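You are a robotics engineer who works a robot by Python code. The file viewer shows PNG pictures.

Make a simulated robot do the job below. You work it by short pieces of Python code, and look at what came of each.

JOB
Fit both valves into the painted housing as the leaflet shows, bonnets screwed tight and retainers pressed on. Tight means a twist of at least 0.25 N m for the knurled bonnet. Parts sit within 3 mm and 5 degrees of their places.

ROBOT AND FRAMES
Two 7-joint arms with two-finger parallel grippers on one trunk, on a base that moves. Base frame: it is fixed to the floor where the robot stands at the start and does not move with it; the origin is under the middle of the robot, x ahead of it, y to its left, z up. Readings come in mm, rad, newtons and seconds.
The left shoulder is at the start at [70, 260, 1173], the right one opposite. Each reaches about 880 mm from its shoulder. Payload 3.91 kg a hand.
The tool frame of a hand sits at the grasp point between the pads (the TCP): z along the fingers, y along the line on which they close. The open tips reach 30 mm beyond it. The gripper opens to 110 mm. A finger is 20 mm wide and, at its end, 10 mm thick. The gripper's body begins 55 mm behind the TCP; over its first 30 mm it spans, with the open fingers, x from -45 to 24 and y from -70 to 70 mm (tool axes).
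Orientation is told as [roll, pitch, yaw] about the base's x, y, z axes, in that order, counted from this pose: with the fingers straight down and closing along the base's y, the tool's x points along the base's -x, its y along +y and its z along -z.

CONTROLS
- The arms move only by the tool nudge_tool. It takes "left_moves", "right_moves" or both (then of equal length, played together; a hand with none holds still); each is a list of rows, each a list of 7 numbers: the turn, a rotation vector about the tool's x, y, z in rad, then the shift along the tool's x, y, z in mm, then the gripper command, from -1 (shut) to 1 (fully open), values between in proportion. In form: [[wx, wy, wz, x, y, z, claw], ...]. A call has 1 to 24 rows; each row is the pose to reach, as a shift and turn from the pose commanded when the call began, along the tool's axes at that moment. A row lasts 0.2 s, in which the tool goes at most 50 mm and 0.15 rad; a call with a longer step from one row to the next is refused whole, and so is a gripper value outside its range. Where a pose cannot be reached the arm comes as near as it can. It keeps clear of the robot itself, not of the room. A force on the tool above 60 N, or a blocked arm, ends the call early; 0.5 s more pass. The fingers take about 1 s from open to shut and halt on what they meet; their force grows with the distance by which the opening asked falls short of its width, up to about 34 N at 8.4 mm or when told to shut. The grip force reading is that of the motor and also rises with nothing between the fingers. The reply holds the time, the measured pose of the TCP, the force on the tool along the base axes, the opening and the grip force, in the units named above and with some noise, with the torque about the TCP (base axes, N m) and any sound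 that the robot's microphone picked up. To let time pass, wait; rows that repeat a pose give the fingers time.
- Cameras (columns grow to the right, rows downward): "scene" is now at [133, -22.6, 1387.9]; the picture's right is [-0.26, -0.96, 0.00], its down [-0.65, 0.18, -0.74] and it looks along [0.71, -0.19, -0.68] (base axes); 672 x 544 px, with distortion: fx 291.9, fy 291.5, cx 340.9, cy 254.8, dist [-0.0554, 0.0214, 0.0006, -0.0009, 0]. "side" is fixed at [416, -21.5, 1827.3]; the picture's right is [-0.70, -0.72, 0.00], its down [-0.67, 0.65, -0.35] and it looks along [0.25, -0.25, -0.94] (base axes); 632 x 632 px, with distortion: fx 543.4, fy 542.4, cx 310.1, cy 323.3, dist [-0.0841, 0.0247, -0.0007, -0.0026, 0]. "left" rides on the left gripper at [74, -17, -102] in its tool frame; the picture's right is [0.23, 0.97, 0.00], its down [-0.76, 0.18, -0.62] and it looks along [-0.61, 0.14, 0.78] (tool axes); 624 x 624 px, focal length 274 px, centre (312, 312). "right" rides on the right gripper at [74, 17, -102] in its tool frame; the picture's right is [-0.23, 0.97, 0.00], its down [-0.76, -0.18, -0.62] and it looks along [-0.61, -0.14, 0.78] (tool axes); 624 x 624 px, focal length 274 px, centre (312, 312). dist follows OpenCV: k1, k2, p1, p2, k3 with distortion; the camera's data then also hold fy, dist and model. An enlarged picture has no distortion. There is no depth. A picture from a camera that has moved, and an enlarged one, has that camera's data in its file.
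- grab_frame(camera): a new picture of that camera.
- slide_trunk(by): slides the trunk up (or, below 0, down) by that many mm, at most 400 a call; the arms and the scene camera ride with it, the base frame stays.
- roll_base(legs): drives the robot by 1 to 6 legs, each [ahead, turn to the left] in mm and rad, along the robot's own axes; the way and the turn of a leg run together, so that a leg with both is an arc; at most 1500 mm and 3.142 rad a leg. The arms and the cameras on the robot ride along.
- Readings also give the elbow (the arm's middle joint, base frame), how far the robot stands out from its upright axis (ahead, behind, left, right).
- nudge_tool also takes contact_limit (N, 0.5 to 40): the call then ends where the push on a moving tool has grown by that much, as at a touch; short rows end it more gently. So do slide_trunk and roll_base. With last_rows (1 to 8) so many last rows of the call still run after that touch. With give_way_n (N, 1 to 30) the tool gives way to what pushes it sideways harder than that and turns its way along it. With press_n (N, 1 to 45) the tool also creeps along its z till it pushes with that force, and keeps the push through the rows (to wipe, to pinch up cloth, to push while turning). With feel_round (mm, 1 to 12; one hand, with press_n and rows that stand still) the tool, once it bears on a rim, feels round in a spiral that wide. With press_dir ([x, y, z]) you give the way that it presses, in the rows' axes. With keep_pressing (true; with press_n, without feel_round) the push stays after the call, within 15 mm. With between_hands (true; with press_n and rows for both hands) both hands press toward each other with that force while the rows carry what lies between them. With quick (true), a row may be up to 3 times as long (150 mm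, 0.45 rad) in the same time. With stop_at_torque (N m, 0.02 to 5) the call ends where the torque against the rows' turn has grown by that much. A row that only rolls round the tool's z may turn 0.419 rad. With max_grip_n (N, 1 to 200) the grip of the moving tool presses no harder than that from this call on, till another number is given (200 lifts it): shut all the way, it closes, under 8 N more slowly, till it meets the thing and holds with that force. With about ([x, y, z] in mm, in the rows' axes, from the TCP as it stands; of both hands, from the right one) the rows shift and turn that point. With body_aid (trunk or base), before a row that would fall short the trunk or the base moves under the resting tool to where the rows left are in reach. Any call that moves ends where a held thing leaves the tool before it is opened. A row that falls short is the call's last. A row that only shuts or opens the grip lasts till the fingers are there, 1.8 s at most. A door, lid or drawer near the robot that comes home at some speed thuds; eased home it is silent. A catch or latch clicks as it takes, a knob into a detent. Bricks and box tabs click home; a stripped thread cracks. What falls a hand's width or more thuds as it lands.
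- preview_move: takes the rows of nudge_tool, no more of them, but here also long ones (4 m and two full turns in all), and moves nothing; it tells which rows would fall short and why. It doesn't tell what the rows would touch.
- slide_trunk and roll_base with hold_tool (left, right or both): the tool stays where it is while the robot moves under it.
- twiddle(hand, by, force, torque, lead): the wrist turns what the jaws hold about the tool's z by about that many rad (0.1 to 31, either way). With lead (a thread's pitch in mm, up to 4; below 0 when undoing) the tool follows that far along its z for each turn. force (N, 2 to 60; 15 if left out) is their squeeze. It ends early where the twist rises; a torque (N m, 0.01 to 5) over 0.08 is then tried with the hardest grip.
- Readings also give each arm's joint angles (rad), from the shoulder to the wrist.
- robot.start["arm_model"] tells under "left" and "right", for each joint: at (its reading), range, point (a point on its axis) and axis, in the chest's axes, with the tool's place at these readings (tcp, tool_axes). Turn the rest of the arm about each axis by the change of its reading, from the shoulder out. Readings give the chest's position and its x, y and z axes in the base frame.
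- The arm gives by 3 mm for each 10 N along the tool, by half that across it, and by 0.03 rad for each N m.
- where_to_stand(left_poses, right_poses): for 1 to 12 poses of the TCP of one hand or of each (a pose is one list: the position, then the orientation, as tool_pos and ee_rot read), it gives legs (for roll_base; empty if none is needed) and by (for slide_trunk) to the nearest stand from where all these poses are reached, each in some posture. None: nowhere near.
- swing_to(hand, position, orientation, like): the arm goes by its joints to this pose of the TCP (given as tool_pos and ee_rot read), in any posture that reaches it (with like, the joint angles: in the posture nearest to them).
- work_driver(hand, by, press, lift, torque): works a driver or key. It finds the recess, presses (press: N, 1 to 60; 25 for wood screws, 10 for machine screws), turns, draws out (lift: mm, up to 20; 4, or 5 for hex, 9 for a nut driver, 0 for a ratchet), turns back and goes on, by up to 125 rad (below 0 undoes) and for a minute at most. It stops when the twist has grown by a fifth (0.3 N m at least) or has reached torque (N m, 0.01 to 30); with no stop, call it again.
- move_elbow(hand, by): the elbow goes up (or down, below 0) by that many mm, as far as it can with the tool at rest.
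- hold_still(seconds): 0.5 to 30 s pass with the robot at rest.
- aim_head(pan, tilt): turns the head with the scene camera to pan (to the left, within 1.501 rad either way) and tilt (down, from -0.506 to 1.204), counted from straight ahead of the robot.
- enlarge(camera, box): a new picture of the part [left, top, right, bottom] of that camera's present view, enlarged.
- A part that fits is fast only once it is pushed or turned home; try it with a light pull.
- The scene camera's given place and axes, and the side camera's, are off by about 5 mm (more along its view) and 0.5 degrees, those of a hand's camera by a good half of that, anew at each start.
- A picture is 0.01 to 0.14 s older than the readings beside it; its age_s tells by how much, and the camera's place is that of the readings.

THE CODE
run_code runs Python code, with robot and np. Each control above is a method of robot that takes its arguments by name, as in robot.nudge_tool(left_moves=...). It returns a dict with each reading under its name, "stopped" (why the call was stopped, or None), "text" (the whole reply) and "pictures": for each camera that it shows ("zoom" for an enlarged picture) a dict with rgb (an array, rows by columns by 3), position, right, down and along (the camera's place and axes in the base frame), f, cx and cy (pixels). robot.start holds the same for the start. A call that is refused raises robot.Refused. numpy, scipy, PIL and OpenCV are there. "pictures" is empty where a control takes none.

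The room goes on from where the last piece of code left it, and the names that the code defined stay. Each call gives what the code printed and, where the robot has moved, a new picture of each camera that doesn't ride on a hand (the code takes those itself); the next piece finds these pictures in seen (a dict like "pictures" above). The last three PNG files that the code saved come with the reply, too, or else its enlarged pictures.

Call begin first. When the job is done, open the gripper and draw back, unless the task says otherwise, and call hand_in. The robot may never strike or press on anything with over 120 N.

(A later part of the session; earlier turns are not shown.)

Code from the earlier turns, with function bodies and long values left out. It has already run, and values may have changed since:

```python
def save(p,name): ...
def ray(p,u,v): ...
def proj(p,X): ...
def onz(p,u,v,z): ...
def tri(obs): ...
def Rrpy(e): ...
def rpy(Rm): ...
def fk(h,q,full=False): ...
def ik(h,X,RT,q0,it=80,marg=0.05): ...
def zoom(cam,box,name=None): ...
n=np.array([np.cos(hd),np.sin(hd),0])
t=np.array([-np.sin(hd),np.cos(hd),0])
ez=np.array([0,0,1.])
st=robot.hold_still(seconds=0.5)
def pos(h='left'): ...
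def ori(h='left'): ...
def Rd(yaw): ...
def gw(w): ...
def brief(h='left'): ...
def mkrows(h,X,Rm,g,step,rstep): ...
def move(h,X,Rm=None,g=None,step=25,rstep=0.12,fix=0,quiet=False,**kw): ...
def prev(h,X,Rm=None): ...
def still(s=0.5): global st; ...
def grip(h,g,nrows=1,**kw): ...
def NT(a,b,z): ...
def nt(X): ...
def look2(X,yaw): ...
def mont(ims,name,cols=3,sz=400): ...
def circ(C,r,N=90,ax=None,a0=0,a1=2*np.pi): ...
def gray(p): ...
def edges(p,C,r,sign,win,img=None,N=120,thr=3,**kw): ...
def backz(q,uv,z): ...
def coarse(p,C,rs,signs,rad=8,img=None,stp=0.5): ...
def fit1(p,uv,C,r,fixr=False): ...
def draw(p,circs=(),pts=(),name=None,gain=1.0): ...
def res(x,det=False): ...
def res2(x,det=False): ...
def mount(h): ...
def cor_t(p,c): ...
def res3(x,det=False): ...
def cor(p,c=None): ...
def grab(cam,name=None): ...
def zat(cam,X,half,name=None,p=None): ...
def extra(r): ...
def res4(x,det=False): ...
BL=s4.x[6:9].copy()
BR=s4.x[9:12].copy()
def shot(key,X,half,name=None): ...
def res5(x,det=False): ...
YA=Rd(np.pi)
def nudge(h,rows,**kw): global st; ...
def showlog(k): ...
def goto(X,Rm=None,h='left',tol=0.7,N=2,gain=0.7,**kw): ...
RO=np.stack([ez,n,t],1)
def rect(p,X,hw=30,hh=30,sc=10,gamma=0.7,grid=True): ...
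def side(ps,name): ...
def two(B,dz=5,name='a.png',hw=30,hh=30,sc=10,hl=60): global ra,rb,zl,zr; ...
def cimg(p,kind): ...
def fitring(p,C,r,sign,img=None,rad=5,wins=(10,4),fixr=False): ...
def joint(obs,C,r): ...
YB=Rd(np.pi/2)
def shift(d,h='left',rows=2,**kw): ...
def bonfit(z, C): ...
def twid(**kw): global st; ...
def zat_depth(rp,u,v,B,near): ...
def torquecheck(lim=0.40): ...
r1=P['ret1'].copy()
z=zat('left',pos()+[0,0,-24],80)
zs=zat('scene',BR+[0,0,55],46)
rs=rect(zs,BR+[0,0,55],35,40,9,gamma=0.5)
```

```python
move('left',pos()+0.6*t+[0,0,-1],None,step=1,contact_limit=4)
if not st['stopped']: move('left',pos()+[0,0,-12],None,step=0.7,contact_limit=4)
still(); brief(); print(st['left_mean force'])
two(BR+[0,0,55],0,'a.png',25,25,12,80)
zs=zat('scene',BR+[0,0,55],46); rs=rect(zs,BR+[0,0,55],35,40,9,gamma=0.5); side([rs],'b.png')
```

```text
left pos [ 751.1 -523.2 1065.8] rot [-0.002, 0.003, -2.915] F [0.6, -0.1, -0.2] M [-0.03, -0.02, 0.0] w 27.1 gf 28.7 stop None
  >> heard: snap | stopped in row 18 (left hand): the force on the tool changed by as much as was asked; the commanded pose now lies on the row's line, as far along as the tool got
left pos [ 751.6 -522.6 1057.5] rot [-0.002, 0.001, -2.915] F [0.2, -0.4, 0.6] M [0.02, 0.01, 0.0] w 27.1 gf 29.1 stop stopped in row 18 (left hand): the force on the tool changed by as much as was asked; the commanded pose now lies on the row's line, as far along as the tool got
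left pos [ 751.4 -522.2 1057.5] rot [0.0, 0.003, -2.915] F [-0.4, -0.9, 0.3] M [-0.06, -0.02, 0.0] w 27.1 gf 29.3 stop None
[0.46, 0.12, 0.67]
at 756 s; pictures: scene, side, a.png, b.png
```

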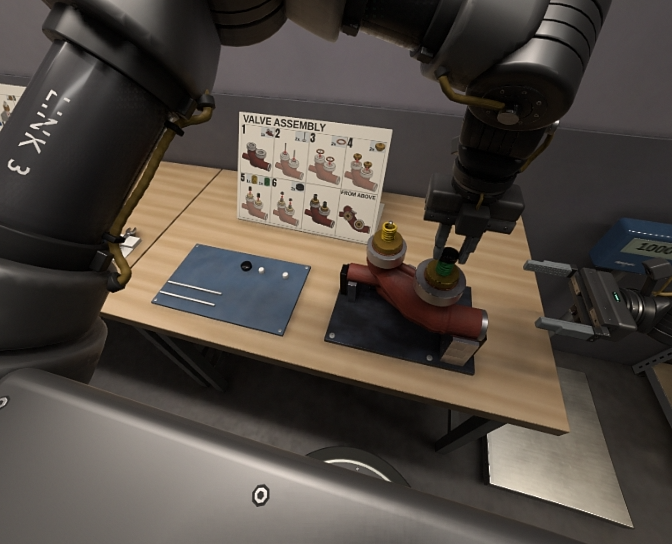

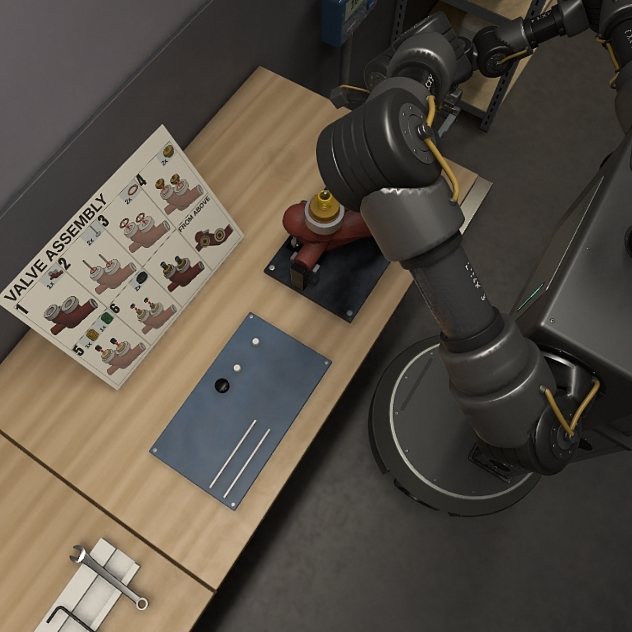

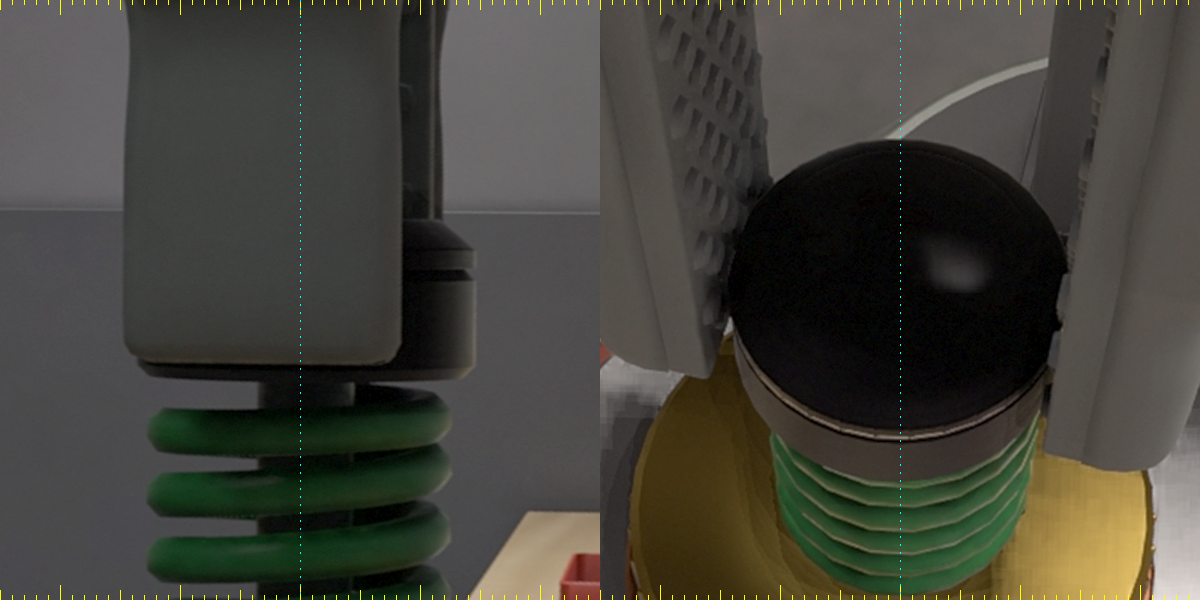

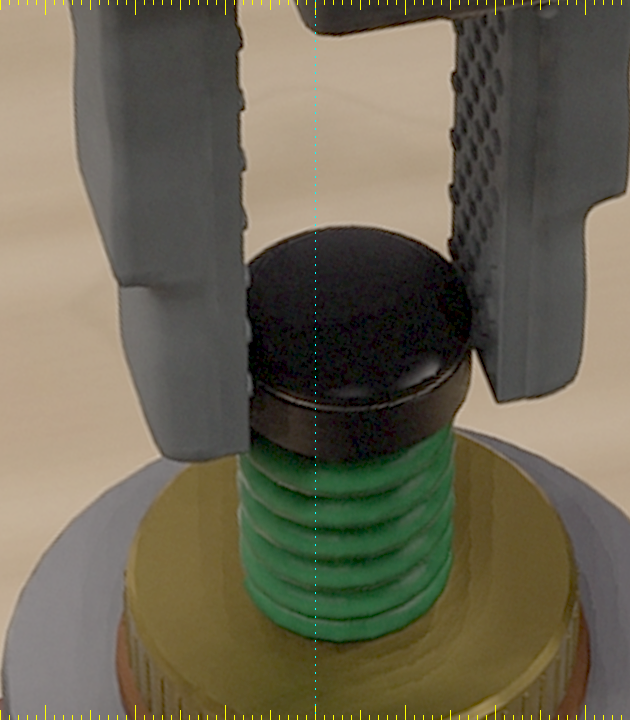

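```python
z0=pos()[2]
nudge('left',[[0,0,0,0,0,0,-1]]*8,press_n=20); brief(); print(st['left_mean force'] if 'left_mean force' in st else '')
still(); brief()
two(BR+[0,0,55],0,'a.png',25,25,12,80)
```

```text
left pos [ 749.3 -521.1 1054.4] rot [0.003, 0.007, -2.911] F [1.5, -0.6, 18.0] M [-0.01, -0.08, 0.0] w 27.0 gf 28.3 stop None
[1.03, -0.67, 15.56]
left pos [ 749.3 -521.2 1054.1] rot [0.003, 0.007, -2.913] F [1.9, -0.9, 16.4] M [-0.02, -0.04, 0.04] w 26.9 gf 29.0 stop None
at 759 s; pictures: scene, side, a.png
```

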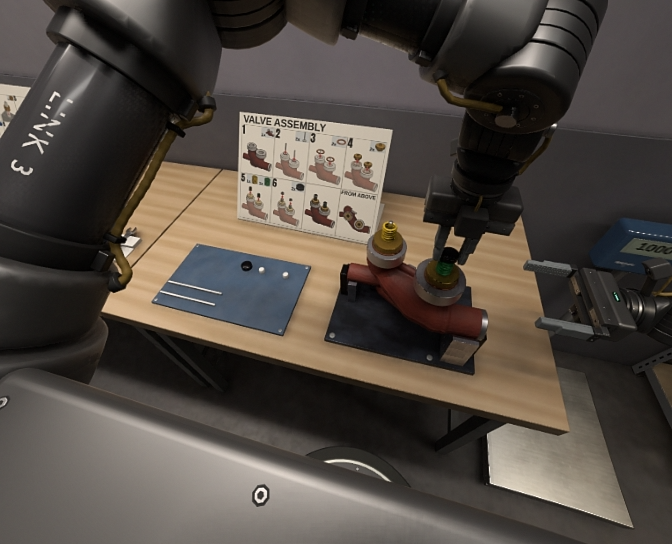

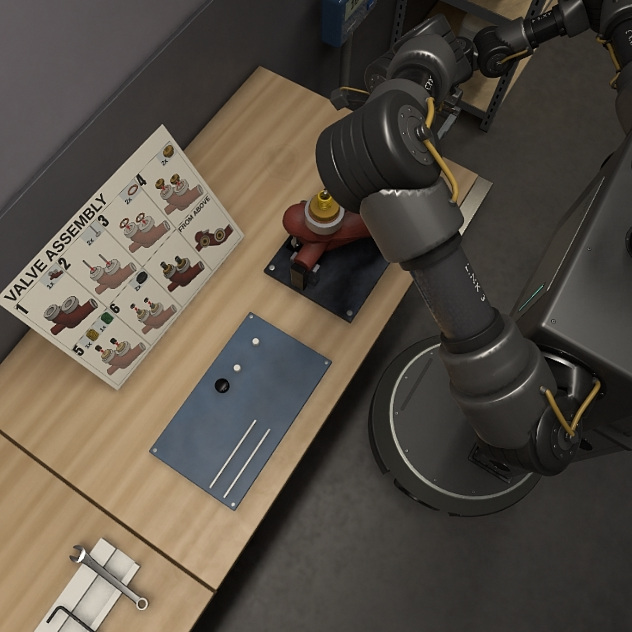

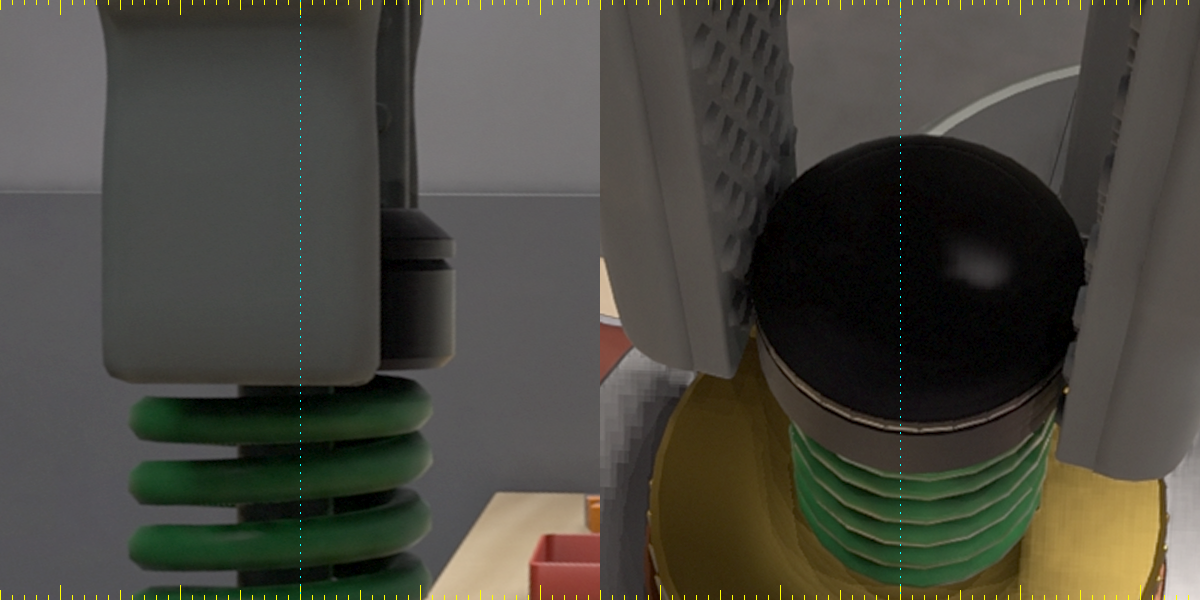

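```python
for i in range(8):
    if st['left_wrist_force'][2]<1.5: break
    nudge('left',[[0,0,0,0,0,-1.0,-1]]*3); print(pos(),st['left_wrist_force'])
still(2); f0=st['left_mean force']; print('rest',f0)
move('left',pos()+[0,0,5],None,step=0.7,contact_limit=2.5); still(2); print('pull',st['left_mean force'],pos())
two(BR+[0,0,55],0,'a.png',25,25,12,80)
```

```text
[ 749.3 -521.1 1054.1] [1.4, -1.1, 14.6]
[ 749.3 -521.1 1054.1] [1.7, -0.2, 12.2]
[ 749.1 -521.5 1054.1] [1.1, 0.3, 12.4]
[ 749.5 -521.3 1054.1] [-0.8, 0.6, 6.9]
[ 749.4 -521.2 1054.1] [1.2, -0.3, 5.1]
[ 749.5 -521.4 1054.2] [-0.3, -0.7, 2.4]
[ 749.8 -521.4 1054.2] [0.1, -0.3, -0.2]
rest [-0.29, 0.05, 0.49]
  >> stopped in row 5 (left hand): the force on the tool changed by as much as was asked; the commanded pose now lies on the row's line, as far along as the tool got
left pos [ 749.5 -521.6 1056. ] rot [0.003, 0.0, -2.914] F [-0.8, -1.7, -1.7] M [-0.11, 0.0, 0.01] w 26.9 gf 27.8 stop stopped in row 5 (left hand): the force on the tool changed by as much as was asked; the commanded pose now lies on the row's line, as far along as the tool got
pull [0.37, -1.66, -1.11] [ 749.5 -521.5 1055.9]
at 769 s; pictures: scene, side, a.png
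```

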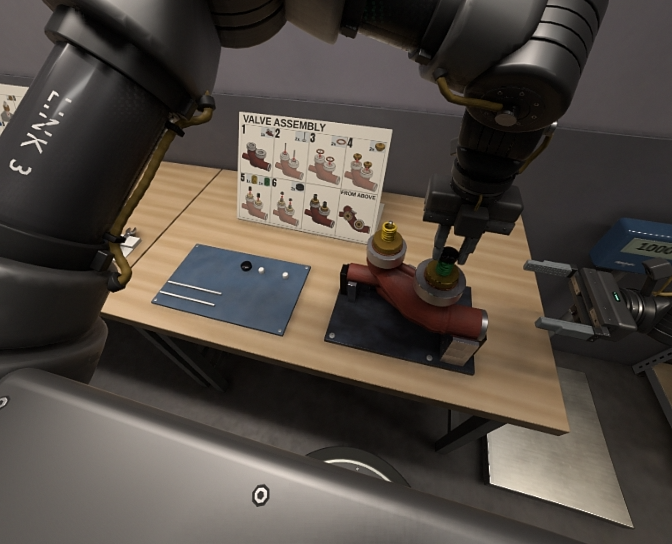

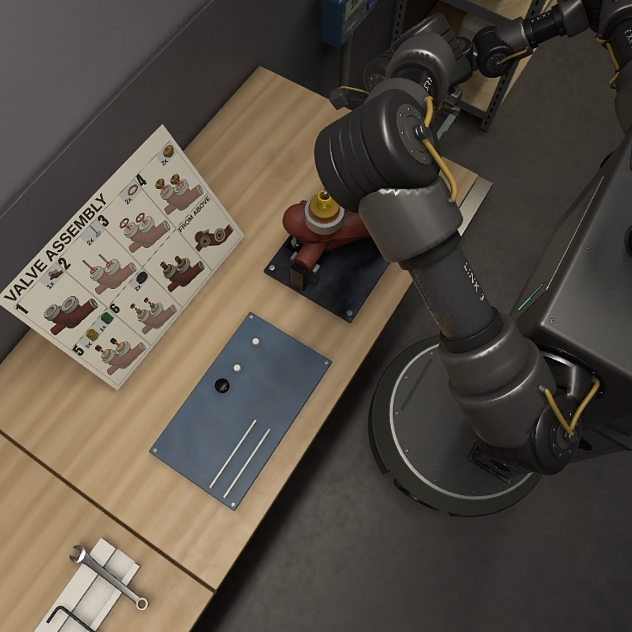

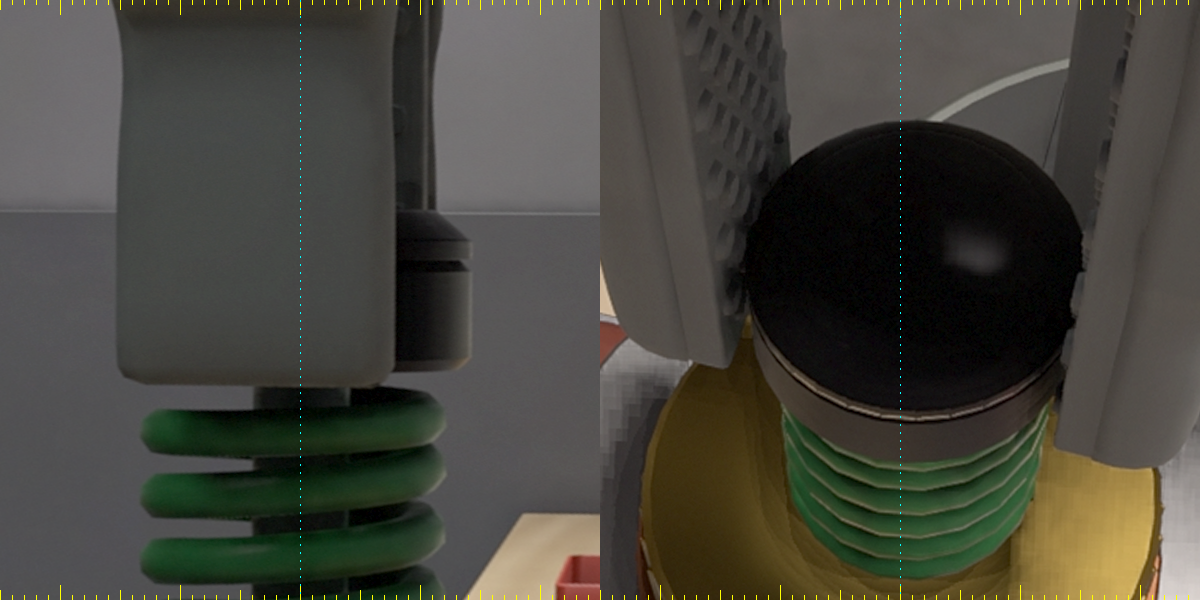

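```python
move('left',pos()+[0,0,-4],None,step=0.7,contact_limit=4); still(); print(st['left_mean force'])
grip('left',gw(44),nrows=3)
move('left',pos()+[0,0,50],None,step=8,contact_limit=4); still()
two(BR+[0,0,40],0,'a.png',30,35,9,80)
goto([r1[0],r1[1],1100],YA,step=25,N=0)
goto([r1[0],r1[1],870],YA,step=15,contact_limit=4); still()
z=zat('left',r1,80); r1[2]=797.5; c,r,uv=fitring(z,r1,13.5,1); print(c,r,len(uv),nt(c-pos())); draw(z,[(c,r)],uv,name='b.png',gain=2)
```

```text
>> stopped in row 4 (left hand): the force on the tool changed by as much as was asked; the commanded pose now lies on the row's line, as far along as the tool got
left pos [ 750.7 -522.3 1054.9] rot [-0.002, 0.003, -2.914] F [0.4, 1.3, 1.3] M [0.0, -0.07, -0.03] w 26.9 gf 28.1 stop stopped in row 4 (left hand): the force on the tool changed by as much as was asked; the commanded pose now lies on the row's line, as far along as the tool got
[1.24, -0.21, 1.15]
left pos [ 748.9 -523.  1055. ] rot [-0.001, 0.005, -2.914] F [0.7, 0.3, -0.4] M [-0.01, -0.03, -0.03] w 43.9 gf 0.1 stop None
left pos [ 750.8 -522.2 1106.3] rot [-0.001, 0.005, -2.914] F [0.2, -0.3, -0.4] M [-0.02, 0.04, 0.0] w 43.9 gf 0.1 stop None
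left pos [ 712.8  -73.9 1097.3] rot [-0.001, 0.005, -2.914] F [0.2, -0.2, 0.1] M [0.02, -0.02, 0.01] w 43.9 gf 0.0 stop None
left pos [714.9 -73.3 869.4] rot [-0.001, 0.005, -2.914] F [-0.2, -0.4, 0.2] M [-0.02, 0.02, 0.0] w 43.9 gf 0.2 stop None
[713.19 -73.47 797.5 ] 13.89482320706483 103 [ -1.68   0.32 -71.9 ]
at 790 s; pictures: scene, side, a.png, b.png
```

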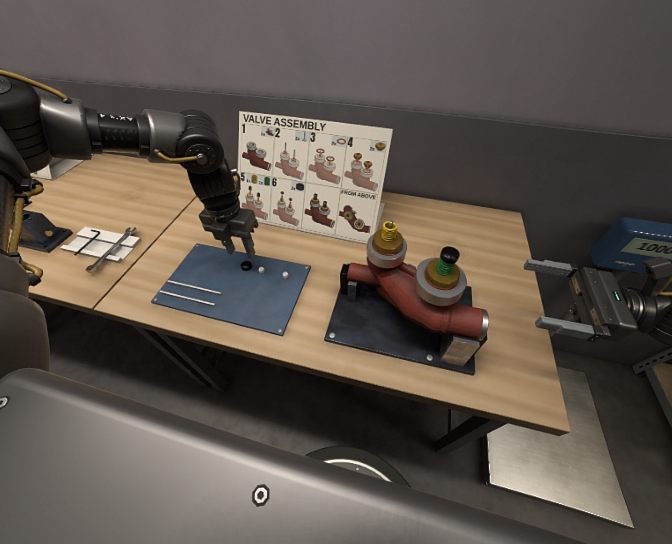

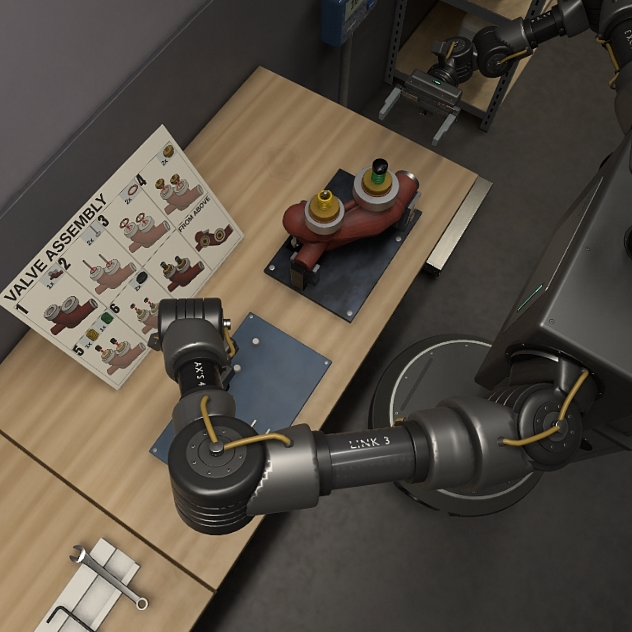

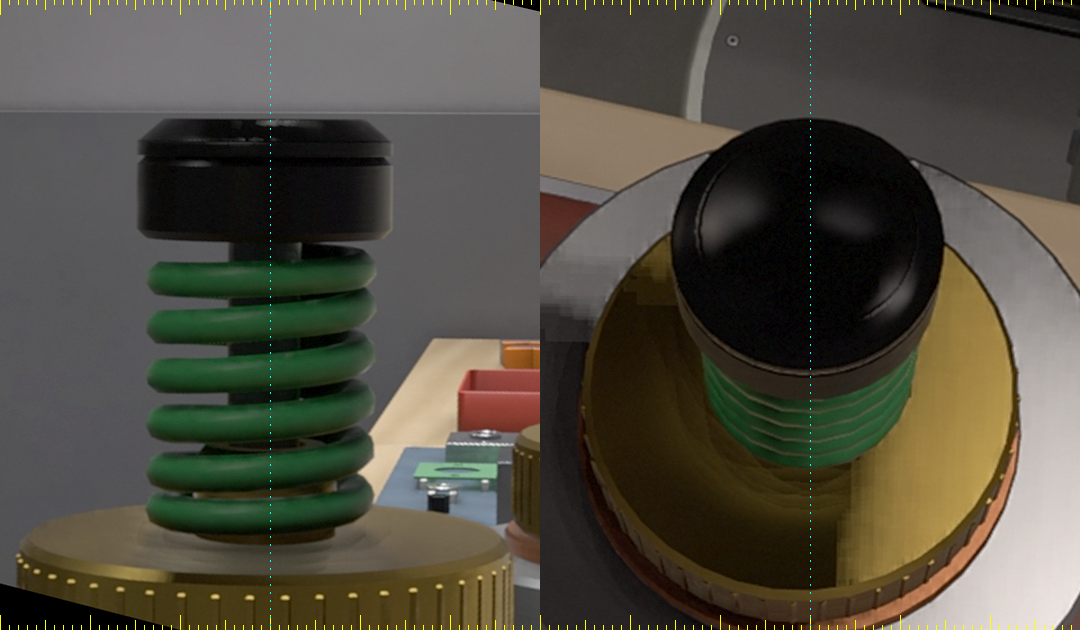

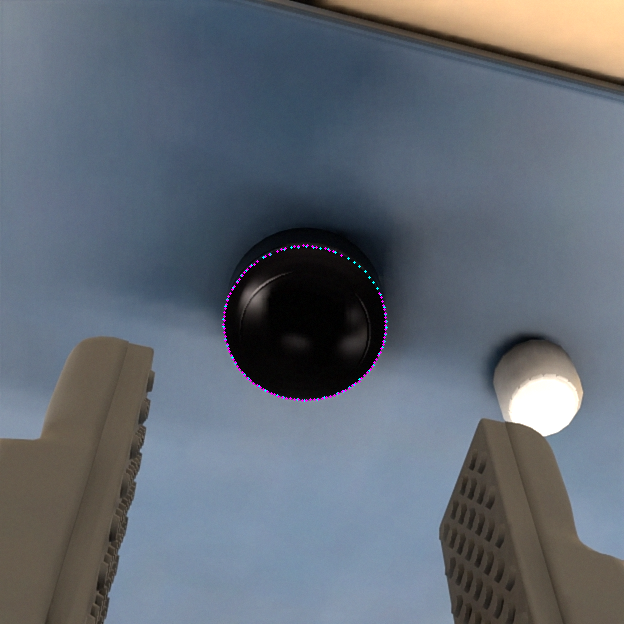

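```python
r1=c.copy()
goto([r1[0],r1[1],865],YB,step=15,contact_limit=4)
goto([r1[0],r1[1],822],None,step=6,contact_limit=3); still()
z=zat('left',r1,80); c,r,uv=fitring(z,r1,13.5,1); print(c,r,len(uv),nt(c-pos())); draw(z,[(r1,13.5)],uv,name='a.png',gain=2)
```

```text
left pos [713.  -73.  864.6] rot [-0.002, 0.002, 1.801] F [0.9, 1.0, -0.2] M [-0.02, -0.03, 0.01] w 43.9 gf 0.0 stop None
left pos [713.4 -73.4 822.2] rot [-0.002, 0.002, 1.803] F [-0.4, -0.8, 0.7] M [-0.03, 0.01, 0.02] w 43.9 gf 0.0 stop None
[715.14 -73.78 797.5 ] 13.872693451709289 119 [  1.59  -0.87 -24.7 ]
at 797 s; pictures: scene, side, a.png
```

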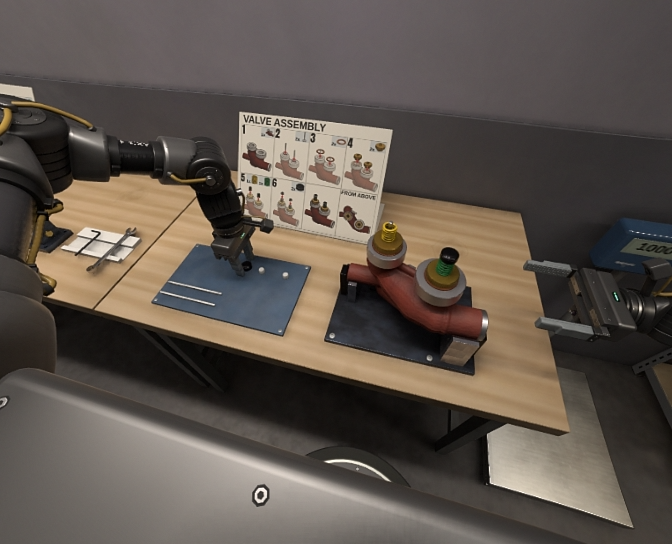

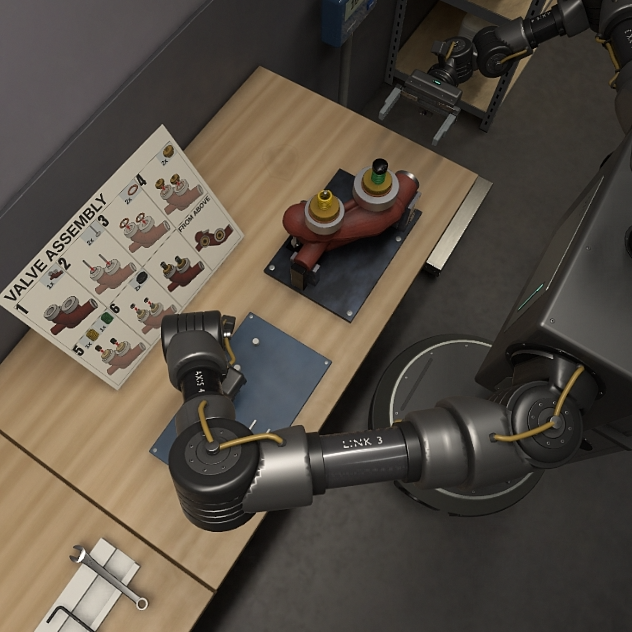

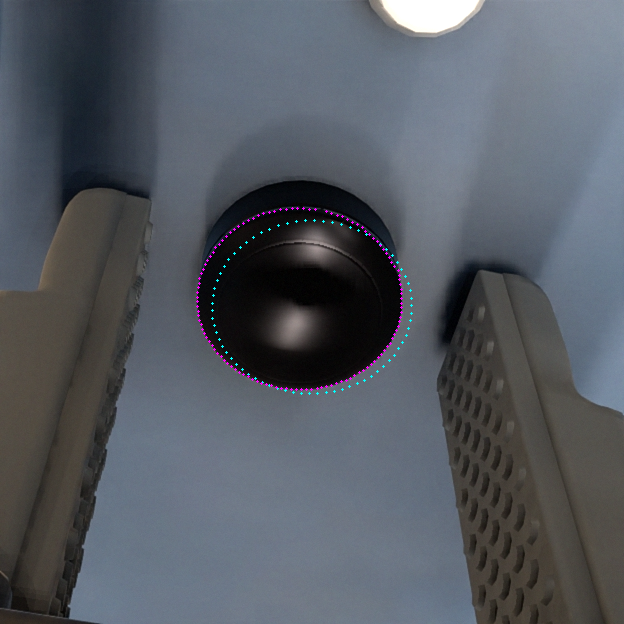

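```python
shift(1.0*n-0.7*t-1.0*ez,contact_limit=3)
grip('left',-1,max_grip_n=30); still(); brief()
zgrip=pos()[2]
move('left',pos()+[0,0,40],None,step=5); still(); brief()
assert 24<st['left_gripper_width']<30
goto([pos()[0],pos()[1],1105],YA,step=20,N=0)
goto([BL[0]-0.5,BL[1],1105],YA,step=20)
goto([BL[0]-0.5,BL[1],1073],YA,step=6,contact_limit=2.5); still()
two(BL+[0,0,60],0,'a.png',25,25,12,80)
zs=zat('scene',BL+[0,0,55],46); rs=rect(zs,BL+[0,0,55],35,40,9,gamma=0.5); side([rs],'b.png')
```

```text
left pos [713.6 -73.2 821.3] rot [-0.002, 0.002, 1.803] F [0.1, -0.5, -1.0] M [-0.01, 0.01, -0.02] w 43.9 gf 0.1 stop None
left pos [713.9 -73.3 821. ] rot [0.0, 0.002, 1.803] F [0.1, 0.4, -0.3] M [0.0, 0.01, 0.0] w 27.1 gf 30.0 stop None
left pos [713.9 -73.3 821. ] rot [0.0, 0.002, 1.803] F [-1.0, 0.4, -0.2] M [0.01, -0.04, 0.02] w 26.4 gf 29.2 stop None
left pos [714.6 -73.3 860.2] rot [0.0, 0.002, 1.803] F [-0.5, -0.7, -1.1] M [-0.02, 0.0, -0.02] w 26.4 gf 29.1 stop None
left pos [714.7 -73.3 860.5] rot [0.0, 0.002, 1.803] F [0.6, 1.0, -0.7] M [0.0, 0.01, 0.0] w 26.4 gf 28.5 stop None
left pos [ 714.9  -73.2 1106.8] rot [0.001, -0.004, -2.919] F [0.4, -0.1, -0.3] M [-0.02, 0.04, 0.01] w 26.4 gf 29.5 stop None
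left pos [ 777.9 -412.2 1104.8] rot [-0.003, -0.003, -2.913] F [-0.1, 0.4, -0.2] M [-0.01, -0.02, 0.01] w 26.4 gf 29.0 stop None
left pos [ 780.  -412.1 1072.4] rot [-0.003, -0.003, -2.913] F [-0.5, 0.4, -0.9] M [0.01, 0.02, 0.0] w 26.4 gf 29.1 stop None
at 815 s; pictures: scene, side, a.png, b.png
```

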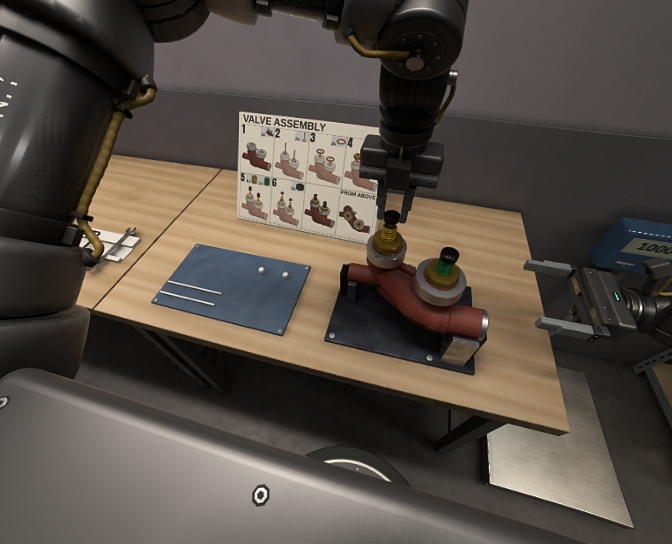

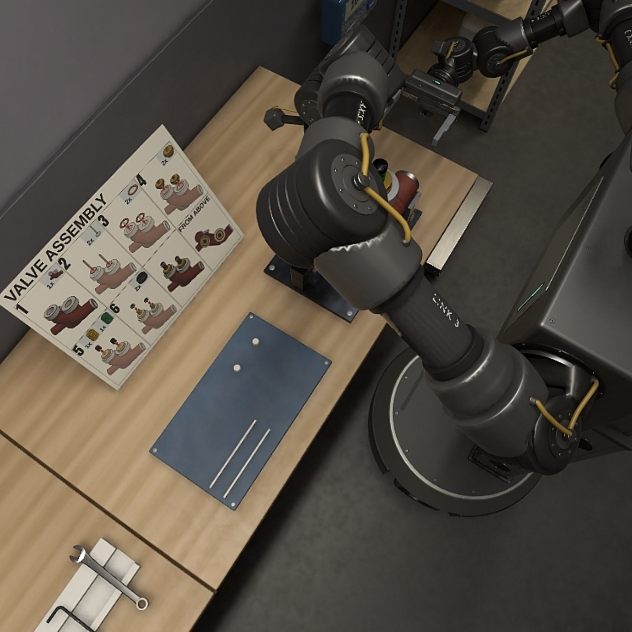

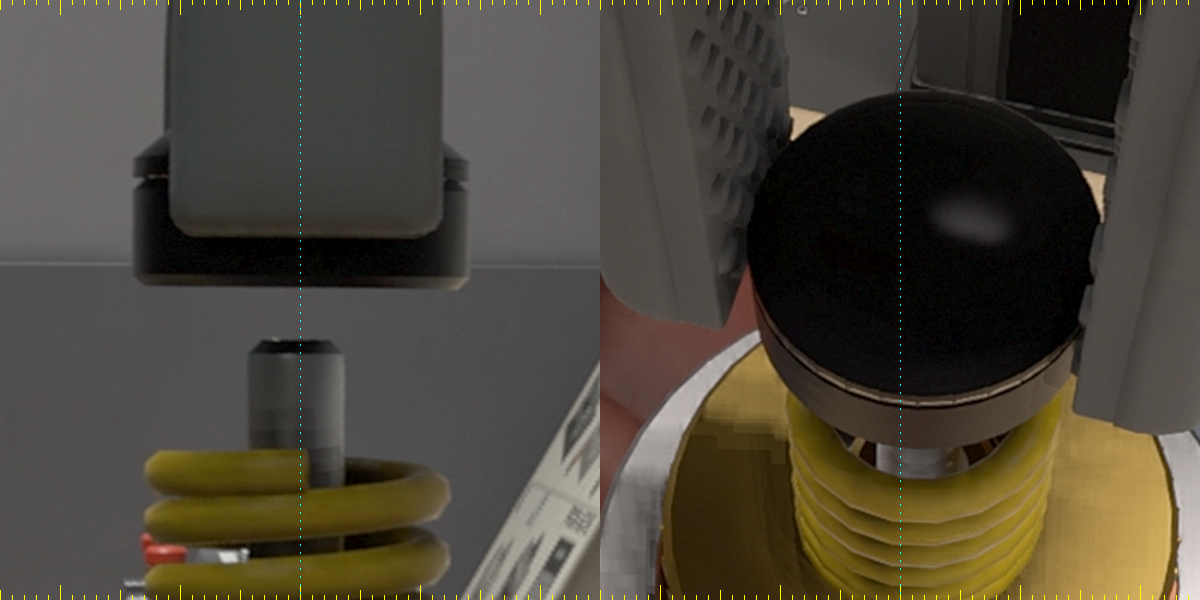

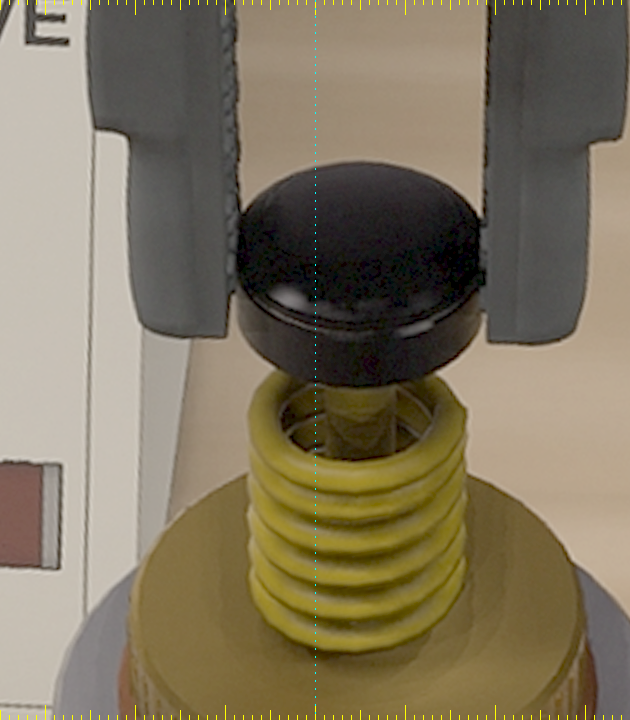

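```python
move('left',pos()-0.3*n+[0,0,-2.5],None,step=1,contact_limit=4); still()
two(BL+[0,0,58],0,'c.png',25,25,12,80)
if not st['stopped']: move('left',pos()+[0,0,-14],None,step=0.7,contact_limit=4)
still(); brief(); print(st['left_mean force'])
two(BL+[0,0,55],0,'a.png',25,25,12,80)
```

```text
left pos [ 778.7 -414.5 1069.9] rot [-0.003, -0.003, -2.913] F [0.1, 0.3, -0.9] M [0.01, 0.02, -0.01] w 26.4 gf 29.2 stop None
  >> heard: snap | stopped in row 19 (left hand): the force on the tool changed by as much as was asked; the commanded pose now lies on the row's line, as far along as the tool got
left pos [ 779.8 -413.5 1060.2] rot [-0.003, -0.003, -2.913] F [-0.9, 0.2, -0.3] M [0.03, -0.02, 0.0] w 26.4 gf 29.1 stop stopped in row 19 (left hand): the force on the tool changed by as much as was asked; the commanded pose now lies on the row's line, as far along as the tool got
left pos [ 779.8 -413.5 1060.2] rot [-0.003, -0.003, -2.913] F [-0.5, -0.3, 0.7] M [0.01, 0.02, 0.02] w 26.4 gf 29.6 stop None
[-0.16, 0.19, 1.03]
at 821 s; pictures: scene, side, c.png, a.png
```

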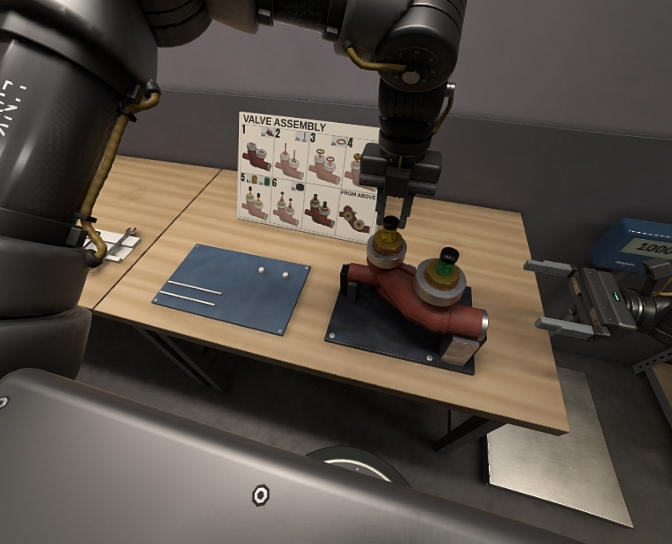

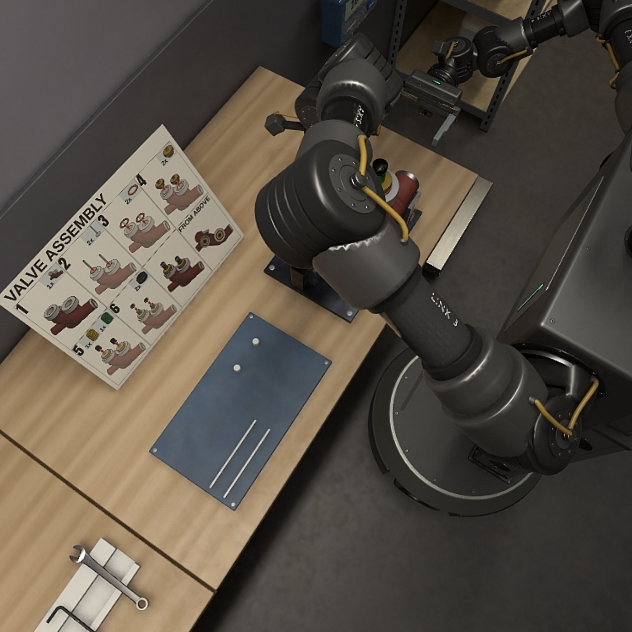

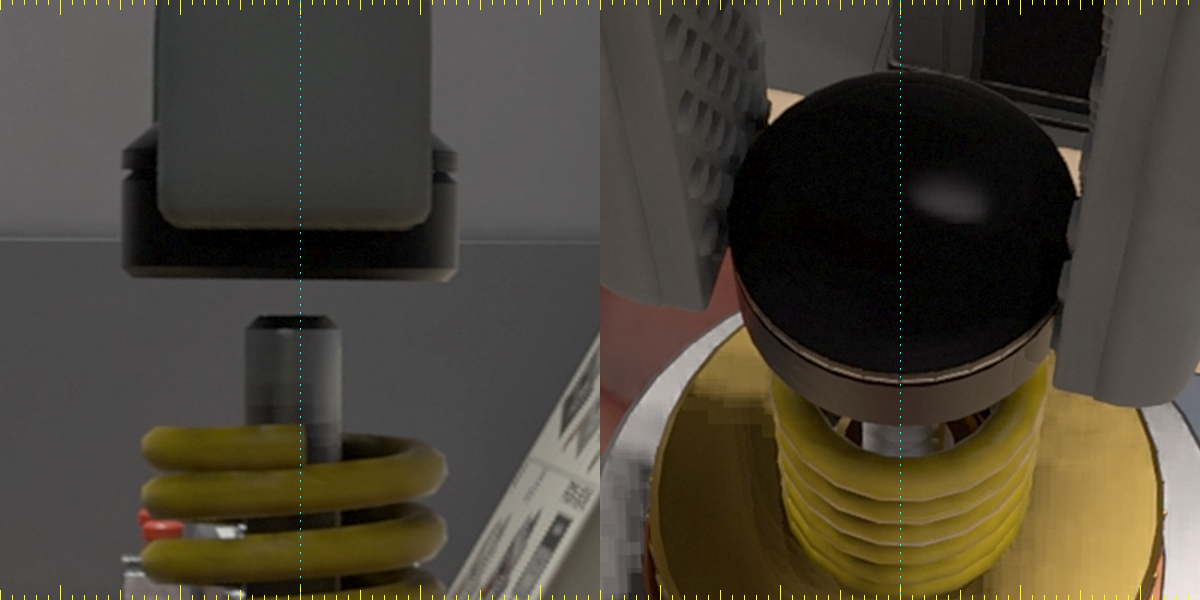

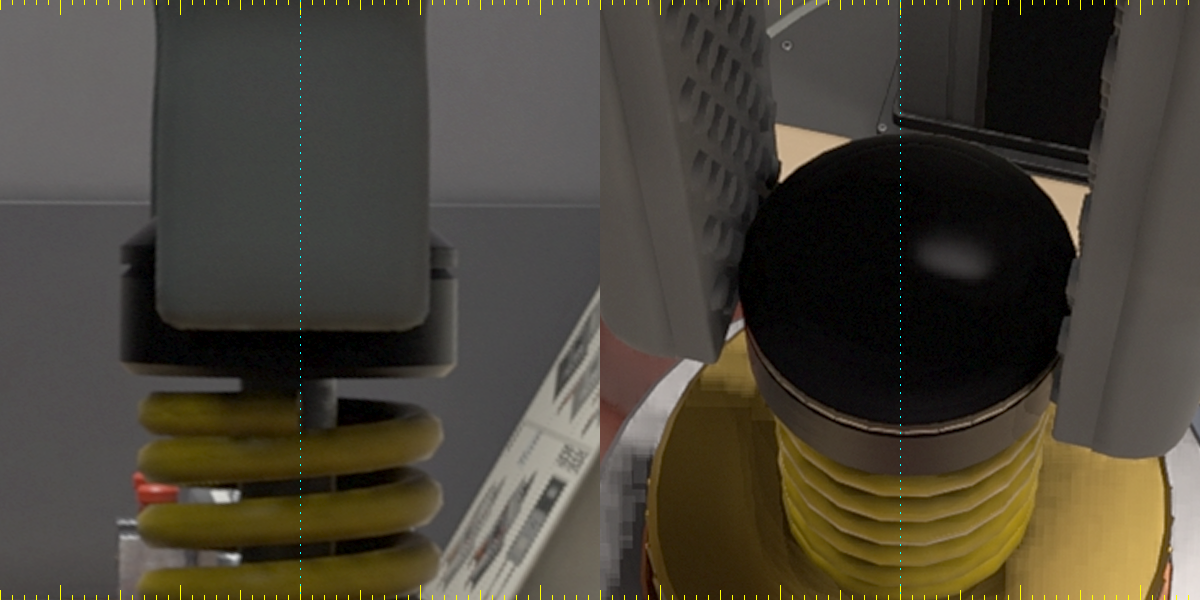

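```python
nudge('left',[[0,0,0,0,0,0,-1]]*6,press_n=15); brief()
for i in range(10):
    if st['left_wrist_force'][2]<1.5: break
    nudge('left',[[0,0,0,0,0,-1.0,-1]]*3)
still(2); print('rest',st['left_mean force'],pos())
two(BL+[0,0,55],0,'a.png',25,25,12,80)
move('left',pos()+[0,0,1.5],None,step=0.5,contact_limit=3); still(3); print('pull',st['left_mean force'],pos())
two(BL+[0,0,55],0,'b.png',25,25,12,80)
move('left',pos()+[0,0,-4],None,step=0.7,contact_limit=4); still(); print(st['left_mean force'])
```

```text
left pos [ 779.5 -413.7 1060.1] rot [-0.004, 0.002, -2.912] F [-0.3, 0.9, 14.4] M [0.08, 0.04, 0.0] w 26.4 gf 29.1 stop None
rest [-0.35, 0.43, 0.42] [ 779.8 -413.6 1060.1]
left pos [ 778.4 -412.4 1061. ] rot [-0.002, -0.002, -2.914] F [-0.5, 0.2, -1.1] M [0.02, -0.01, -0.02] w 26.4 gf 29.0 stop None
pull [-0.17, -0.06, -1.46] [ 778.3 -412.4 1060.9]
  >> stopped in row 6 (left hand): the force on the tool changed by as much as was asked; the commanded pose now lies on the row's line, as far along as the tool got
left pos [ 777.8 -414.  1059.9] rot [-0.002, -0.002, -2.914] F [0.2, 0.8, 0.8] M [-0.02, -0.02, -0.02] w 26.4 gf 29.0 stop stopped in row 6 (left hand): the force on the tool changed by as much as was asked; the commanded pose now lies on the row's line, as far along as the tool got
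[-0.65, 0.68, 0.35]
at 835 s; pictures: scene, side, a.png, b.png
```

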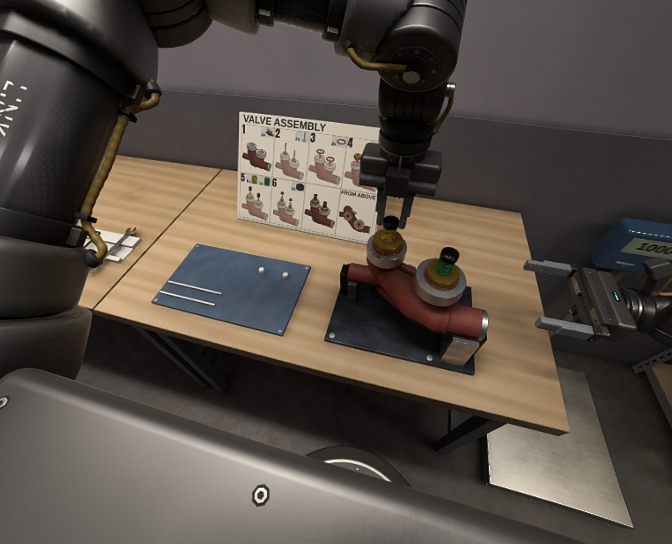

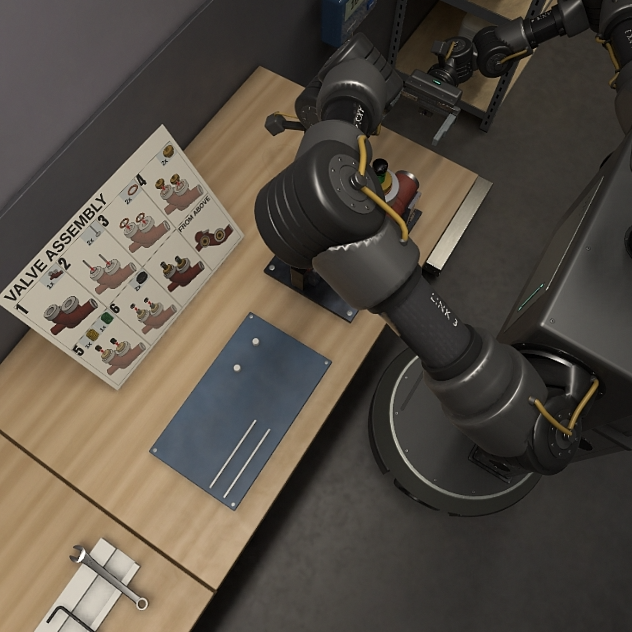

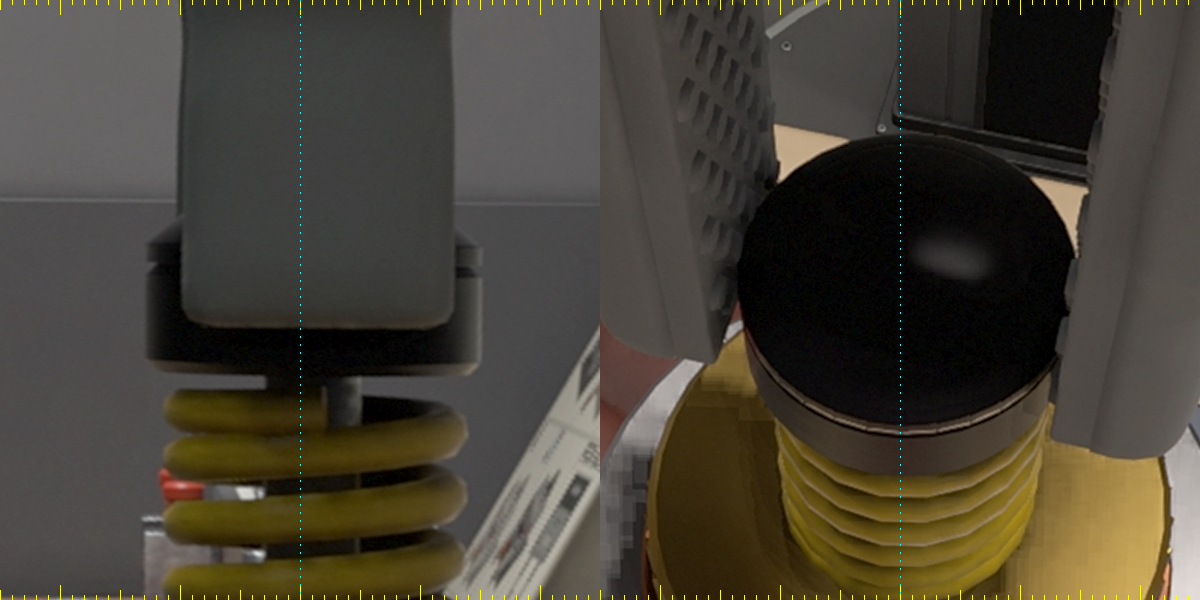

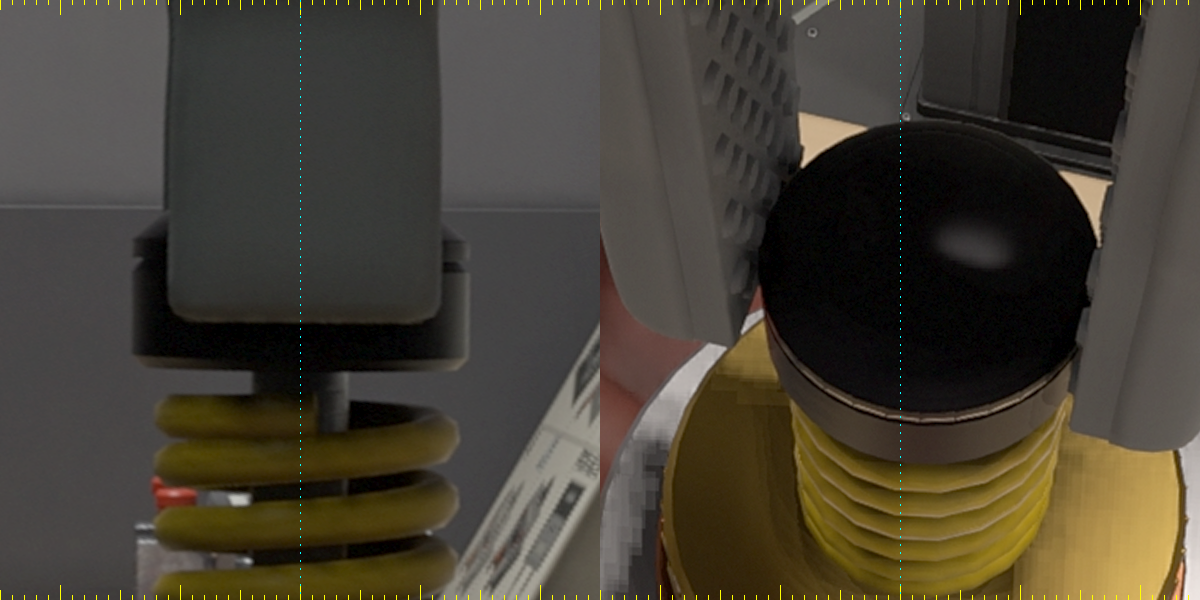

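```python
grip('left',gw(48),nrows=3)
move('left',pos()+[0,0,60],None,step=8,contact_limit=4)
grip('left',1,nrows=3,max_grip_n=200); still()
zr=zat('right',BL+[0,0,30],52); zr2=zat('right',BR+[0,0,30],60)
side([rect(zr2,BR+[0,0,32],48,48,6.5),rect(zr,BL+[0,0,32],48,48,6.5)],'a.png')
goto(NT(600,-380,1160),YA,step=20,N=0)
move('right',NT(600,-930,1100),RO,step=15)
still(2)
zoom('scene',[352,205,478,325],'b.png'); zoom('side',[265,135,435,305],'c.png');
```

```text
left pos [ 778.  -414.3 1059.7] rot [-0.002, -0.002, -2.914] F [0.3, 0.3, 0.8] M [0.03, -0.02, -0.01] w 47.5 gf 0.0 stop None
left pos [ 779.9 -413.7 1118.9] rot [-0.002, -0.004, -2.914] F [0.5, -0.5, -0.3] M [-0.01, -0.01, -0.04] w 47.5 gf 0.0 stop None
left pos [ 780.4 -413.9 1118.4] rot [-0.003, -0.004, -2.914] F [0.3, -0.6, 0.2] M [0.03, 0.04, -0.01] w 110.2 gf 0.2 stop None
left pos [ 667.6 -232.  1159.2] rot [-0.002, -0.004, -2.914] F [0.6, 0.2, -0.9] M [-0.01, -0.01, 0.0] w 110.2 gf 0.1 stop None
right pos [ 795.4 -770.7 1101.1] rot [1.062, 1.568, -0.283] F [0.8, 1.3, -1.0] M [0.03, -0.02, -0.02] w 110.3 gf 0.0 stop None
at 848 s; pictures: scene, side, a.png, b.png, c.png
```

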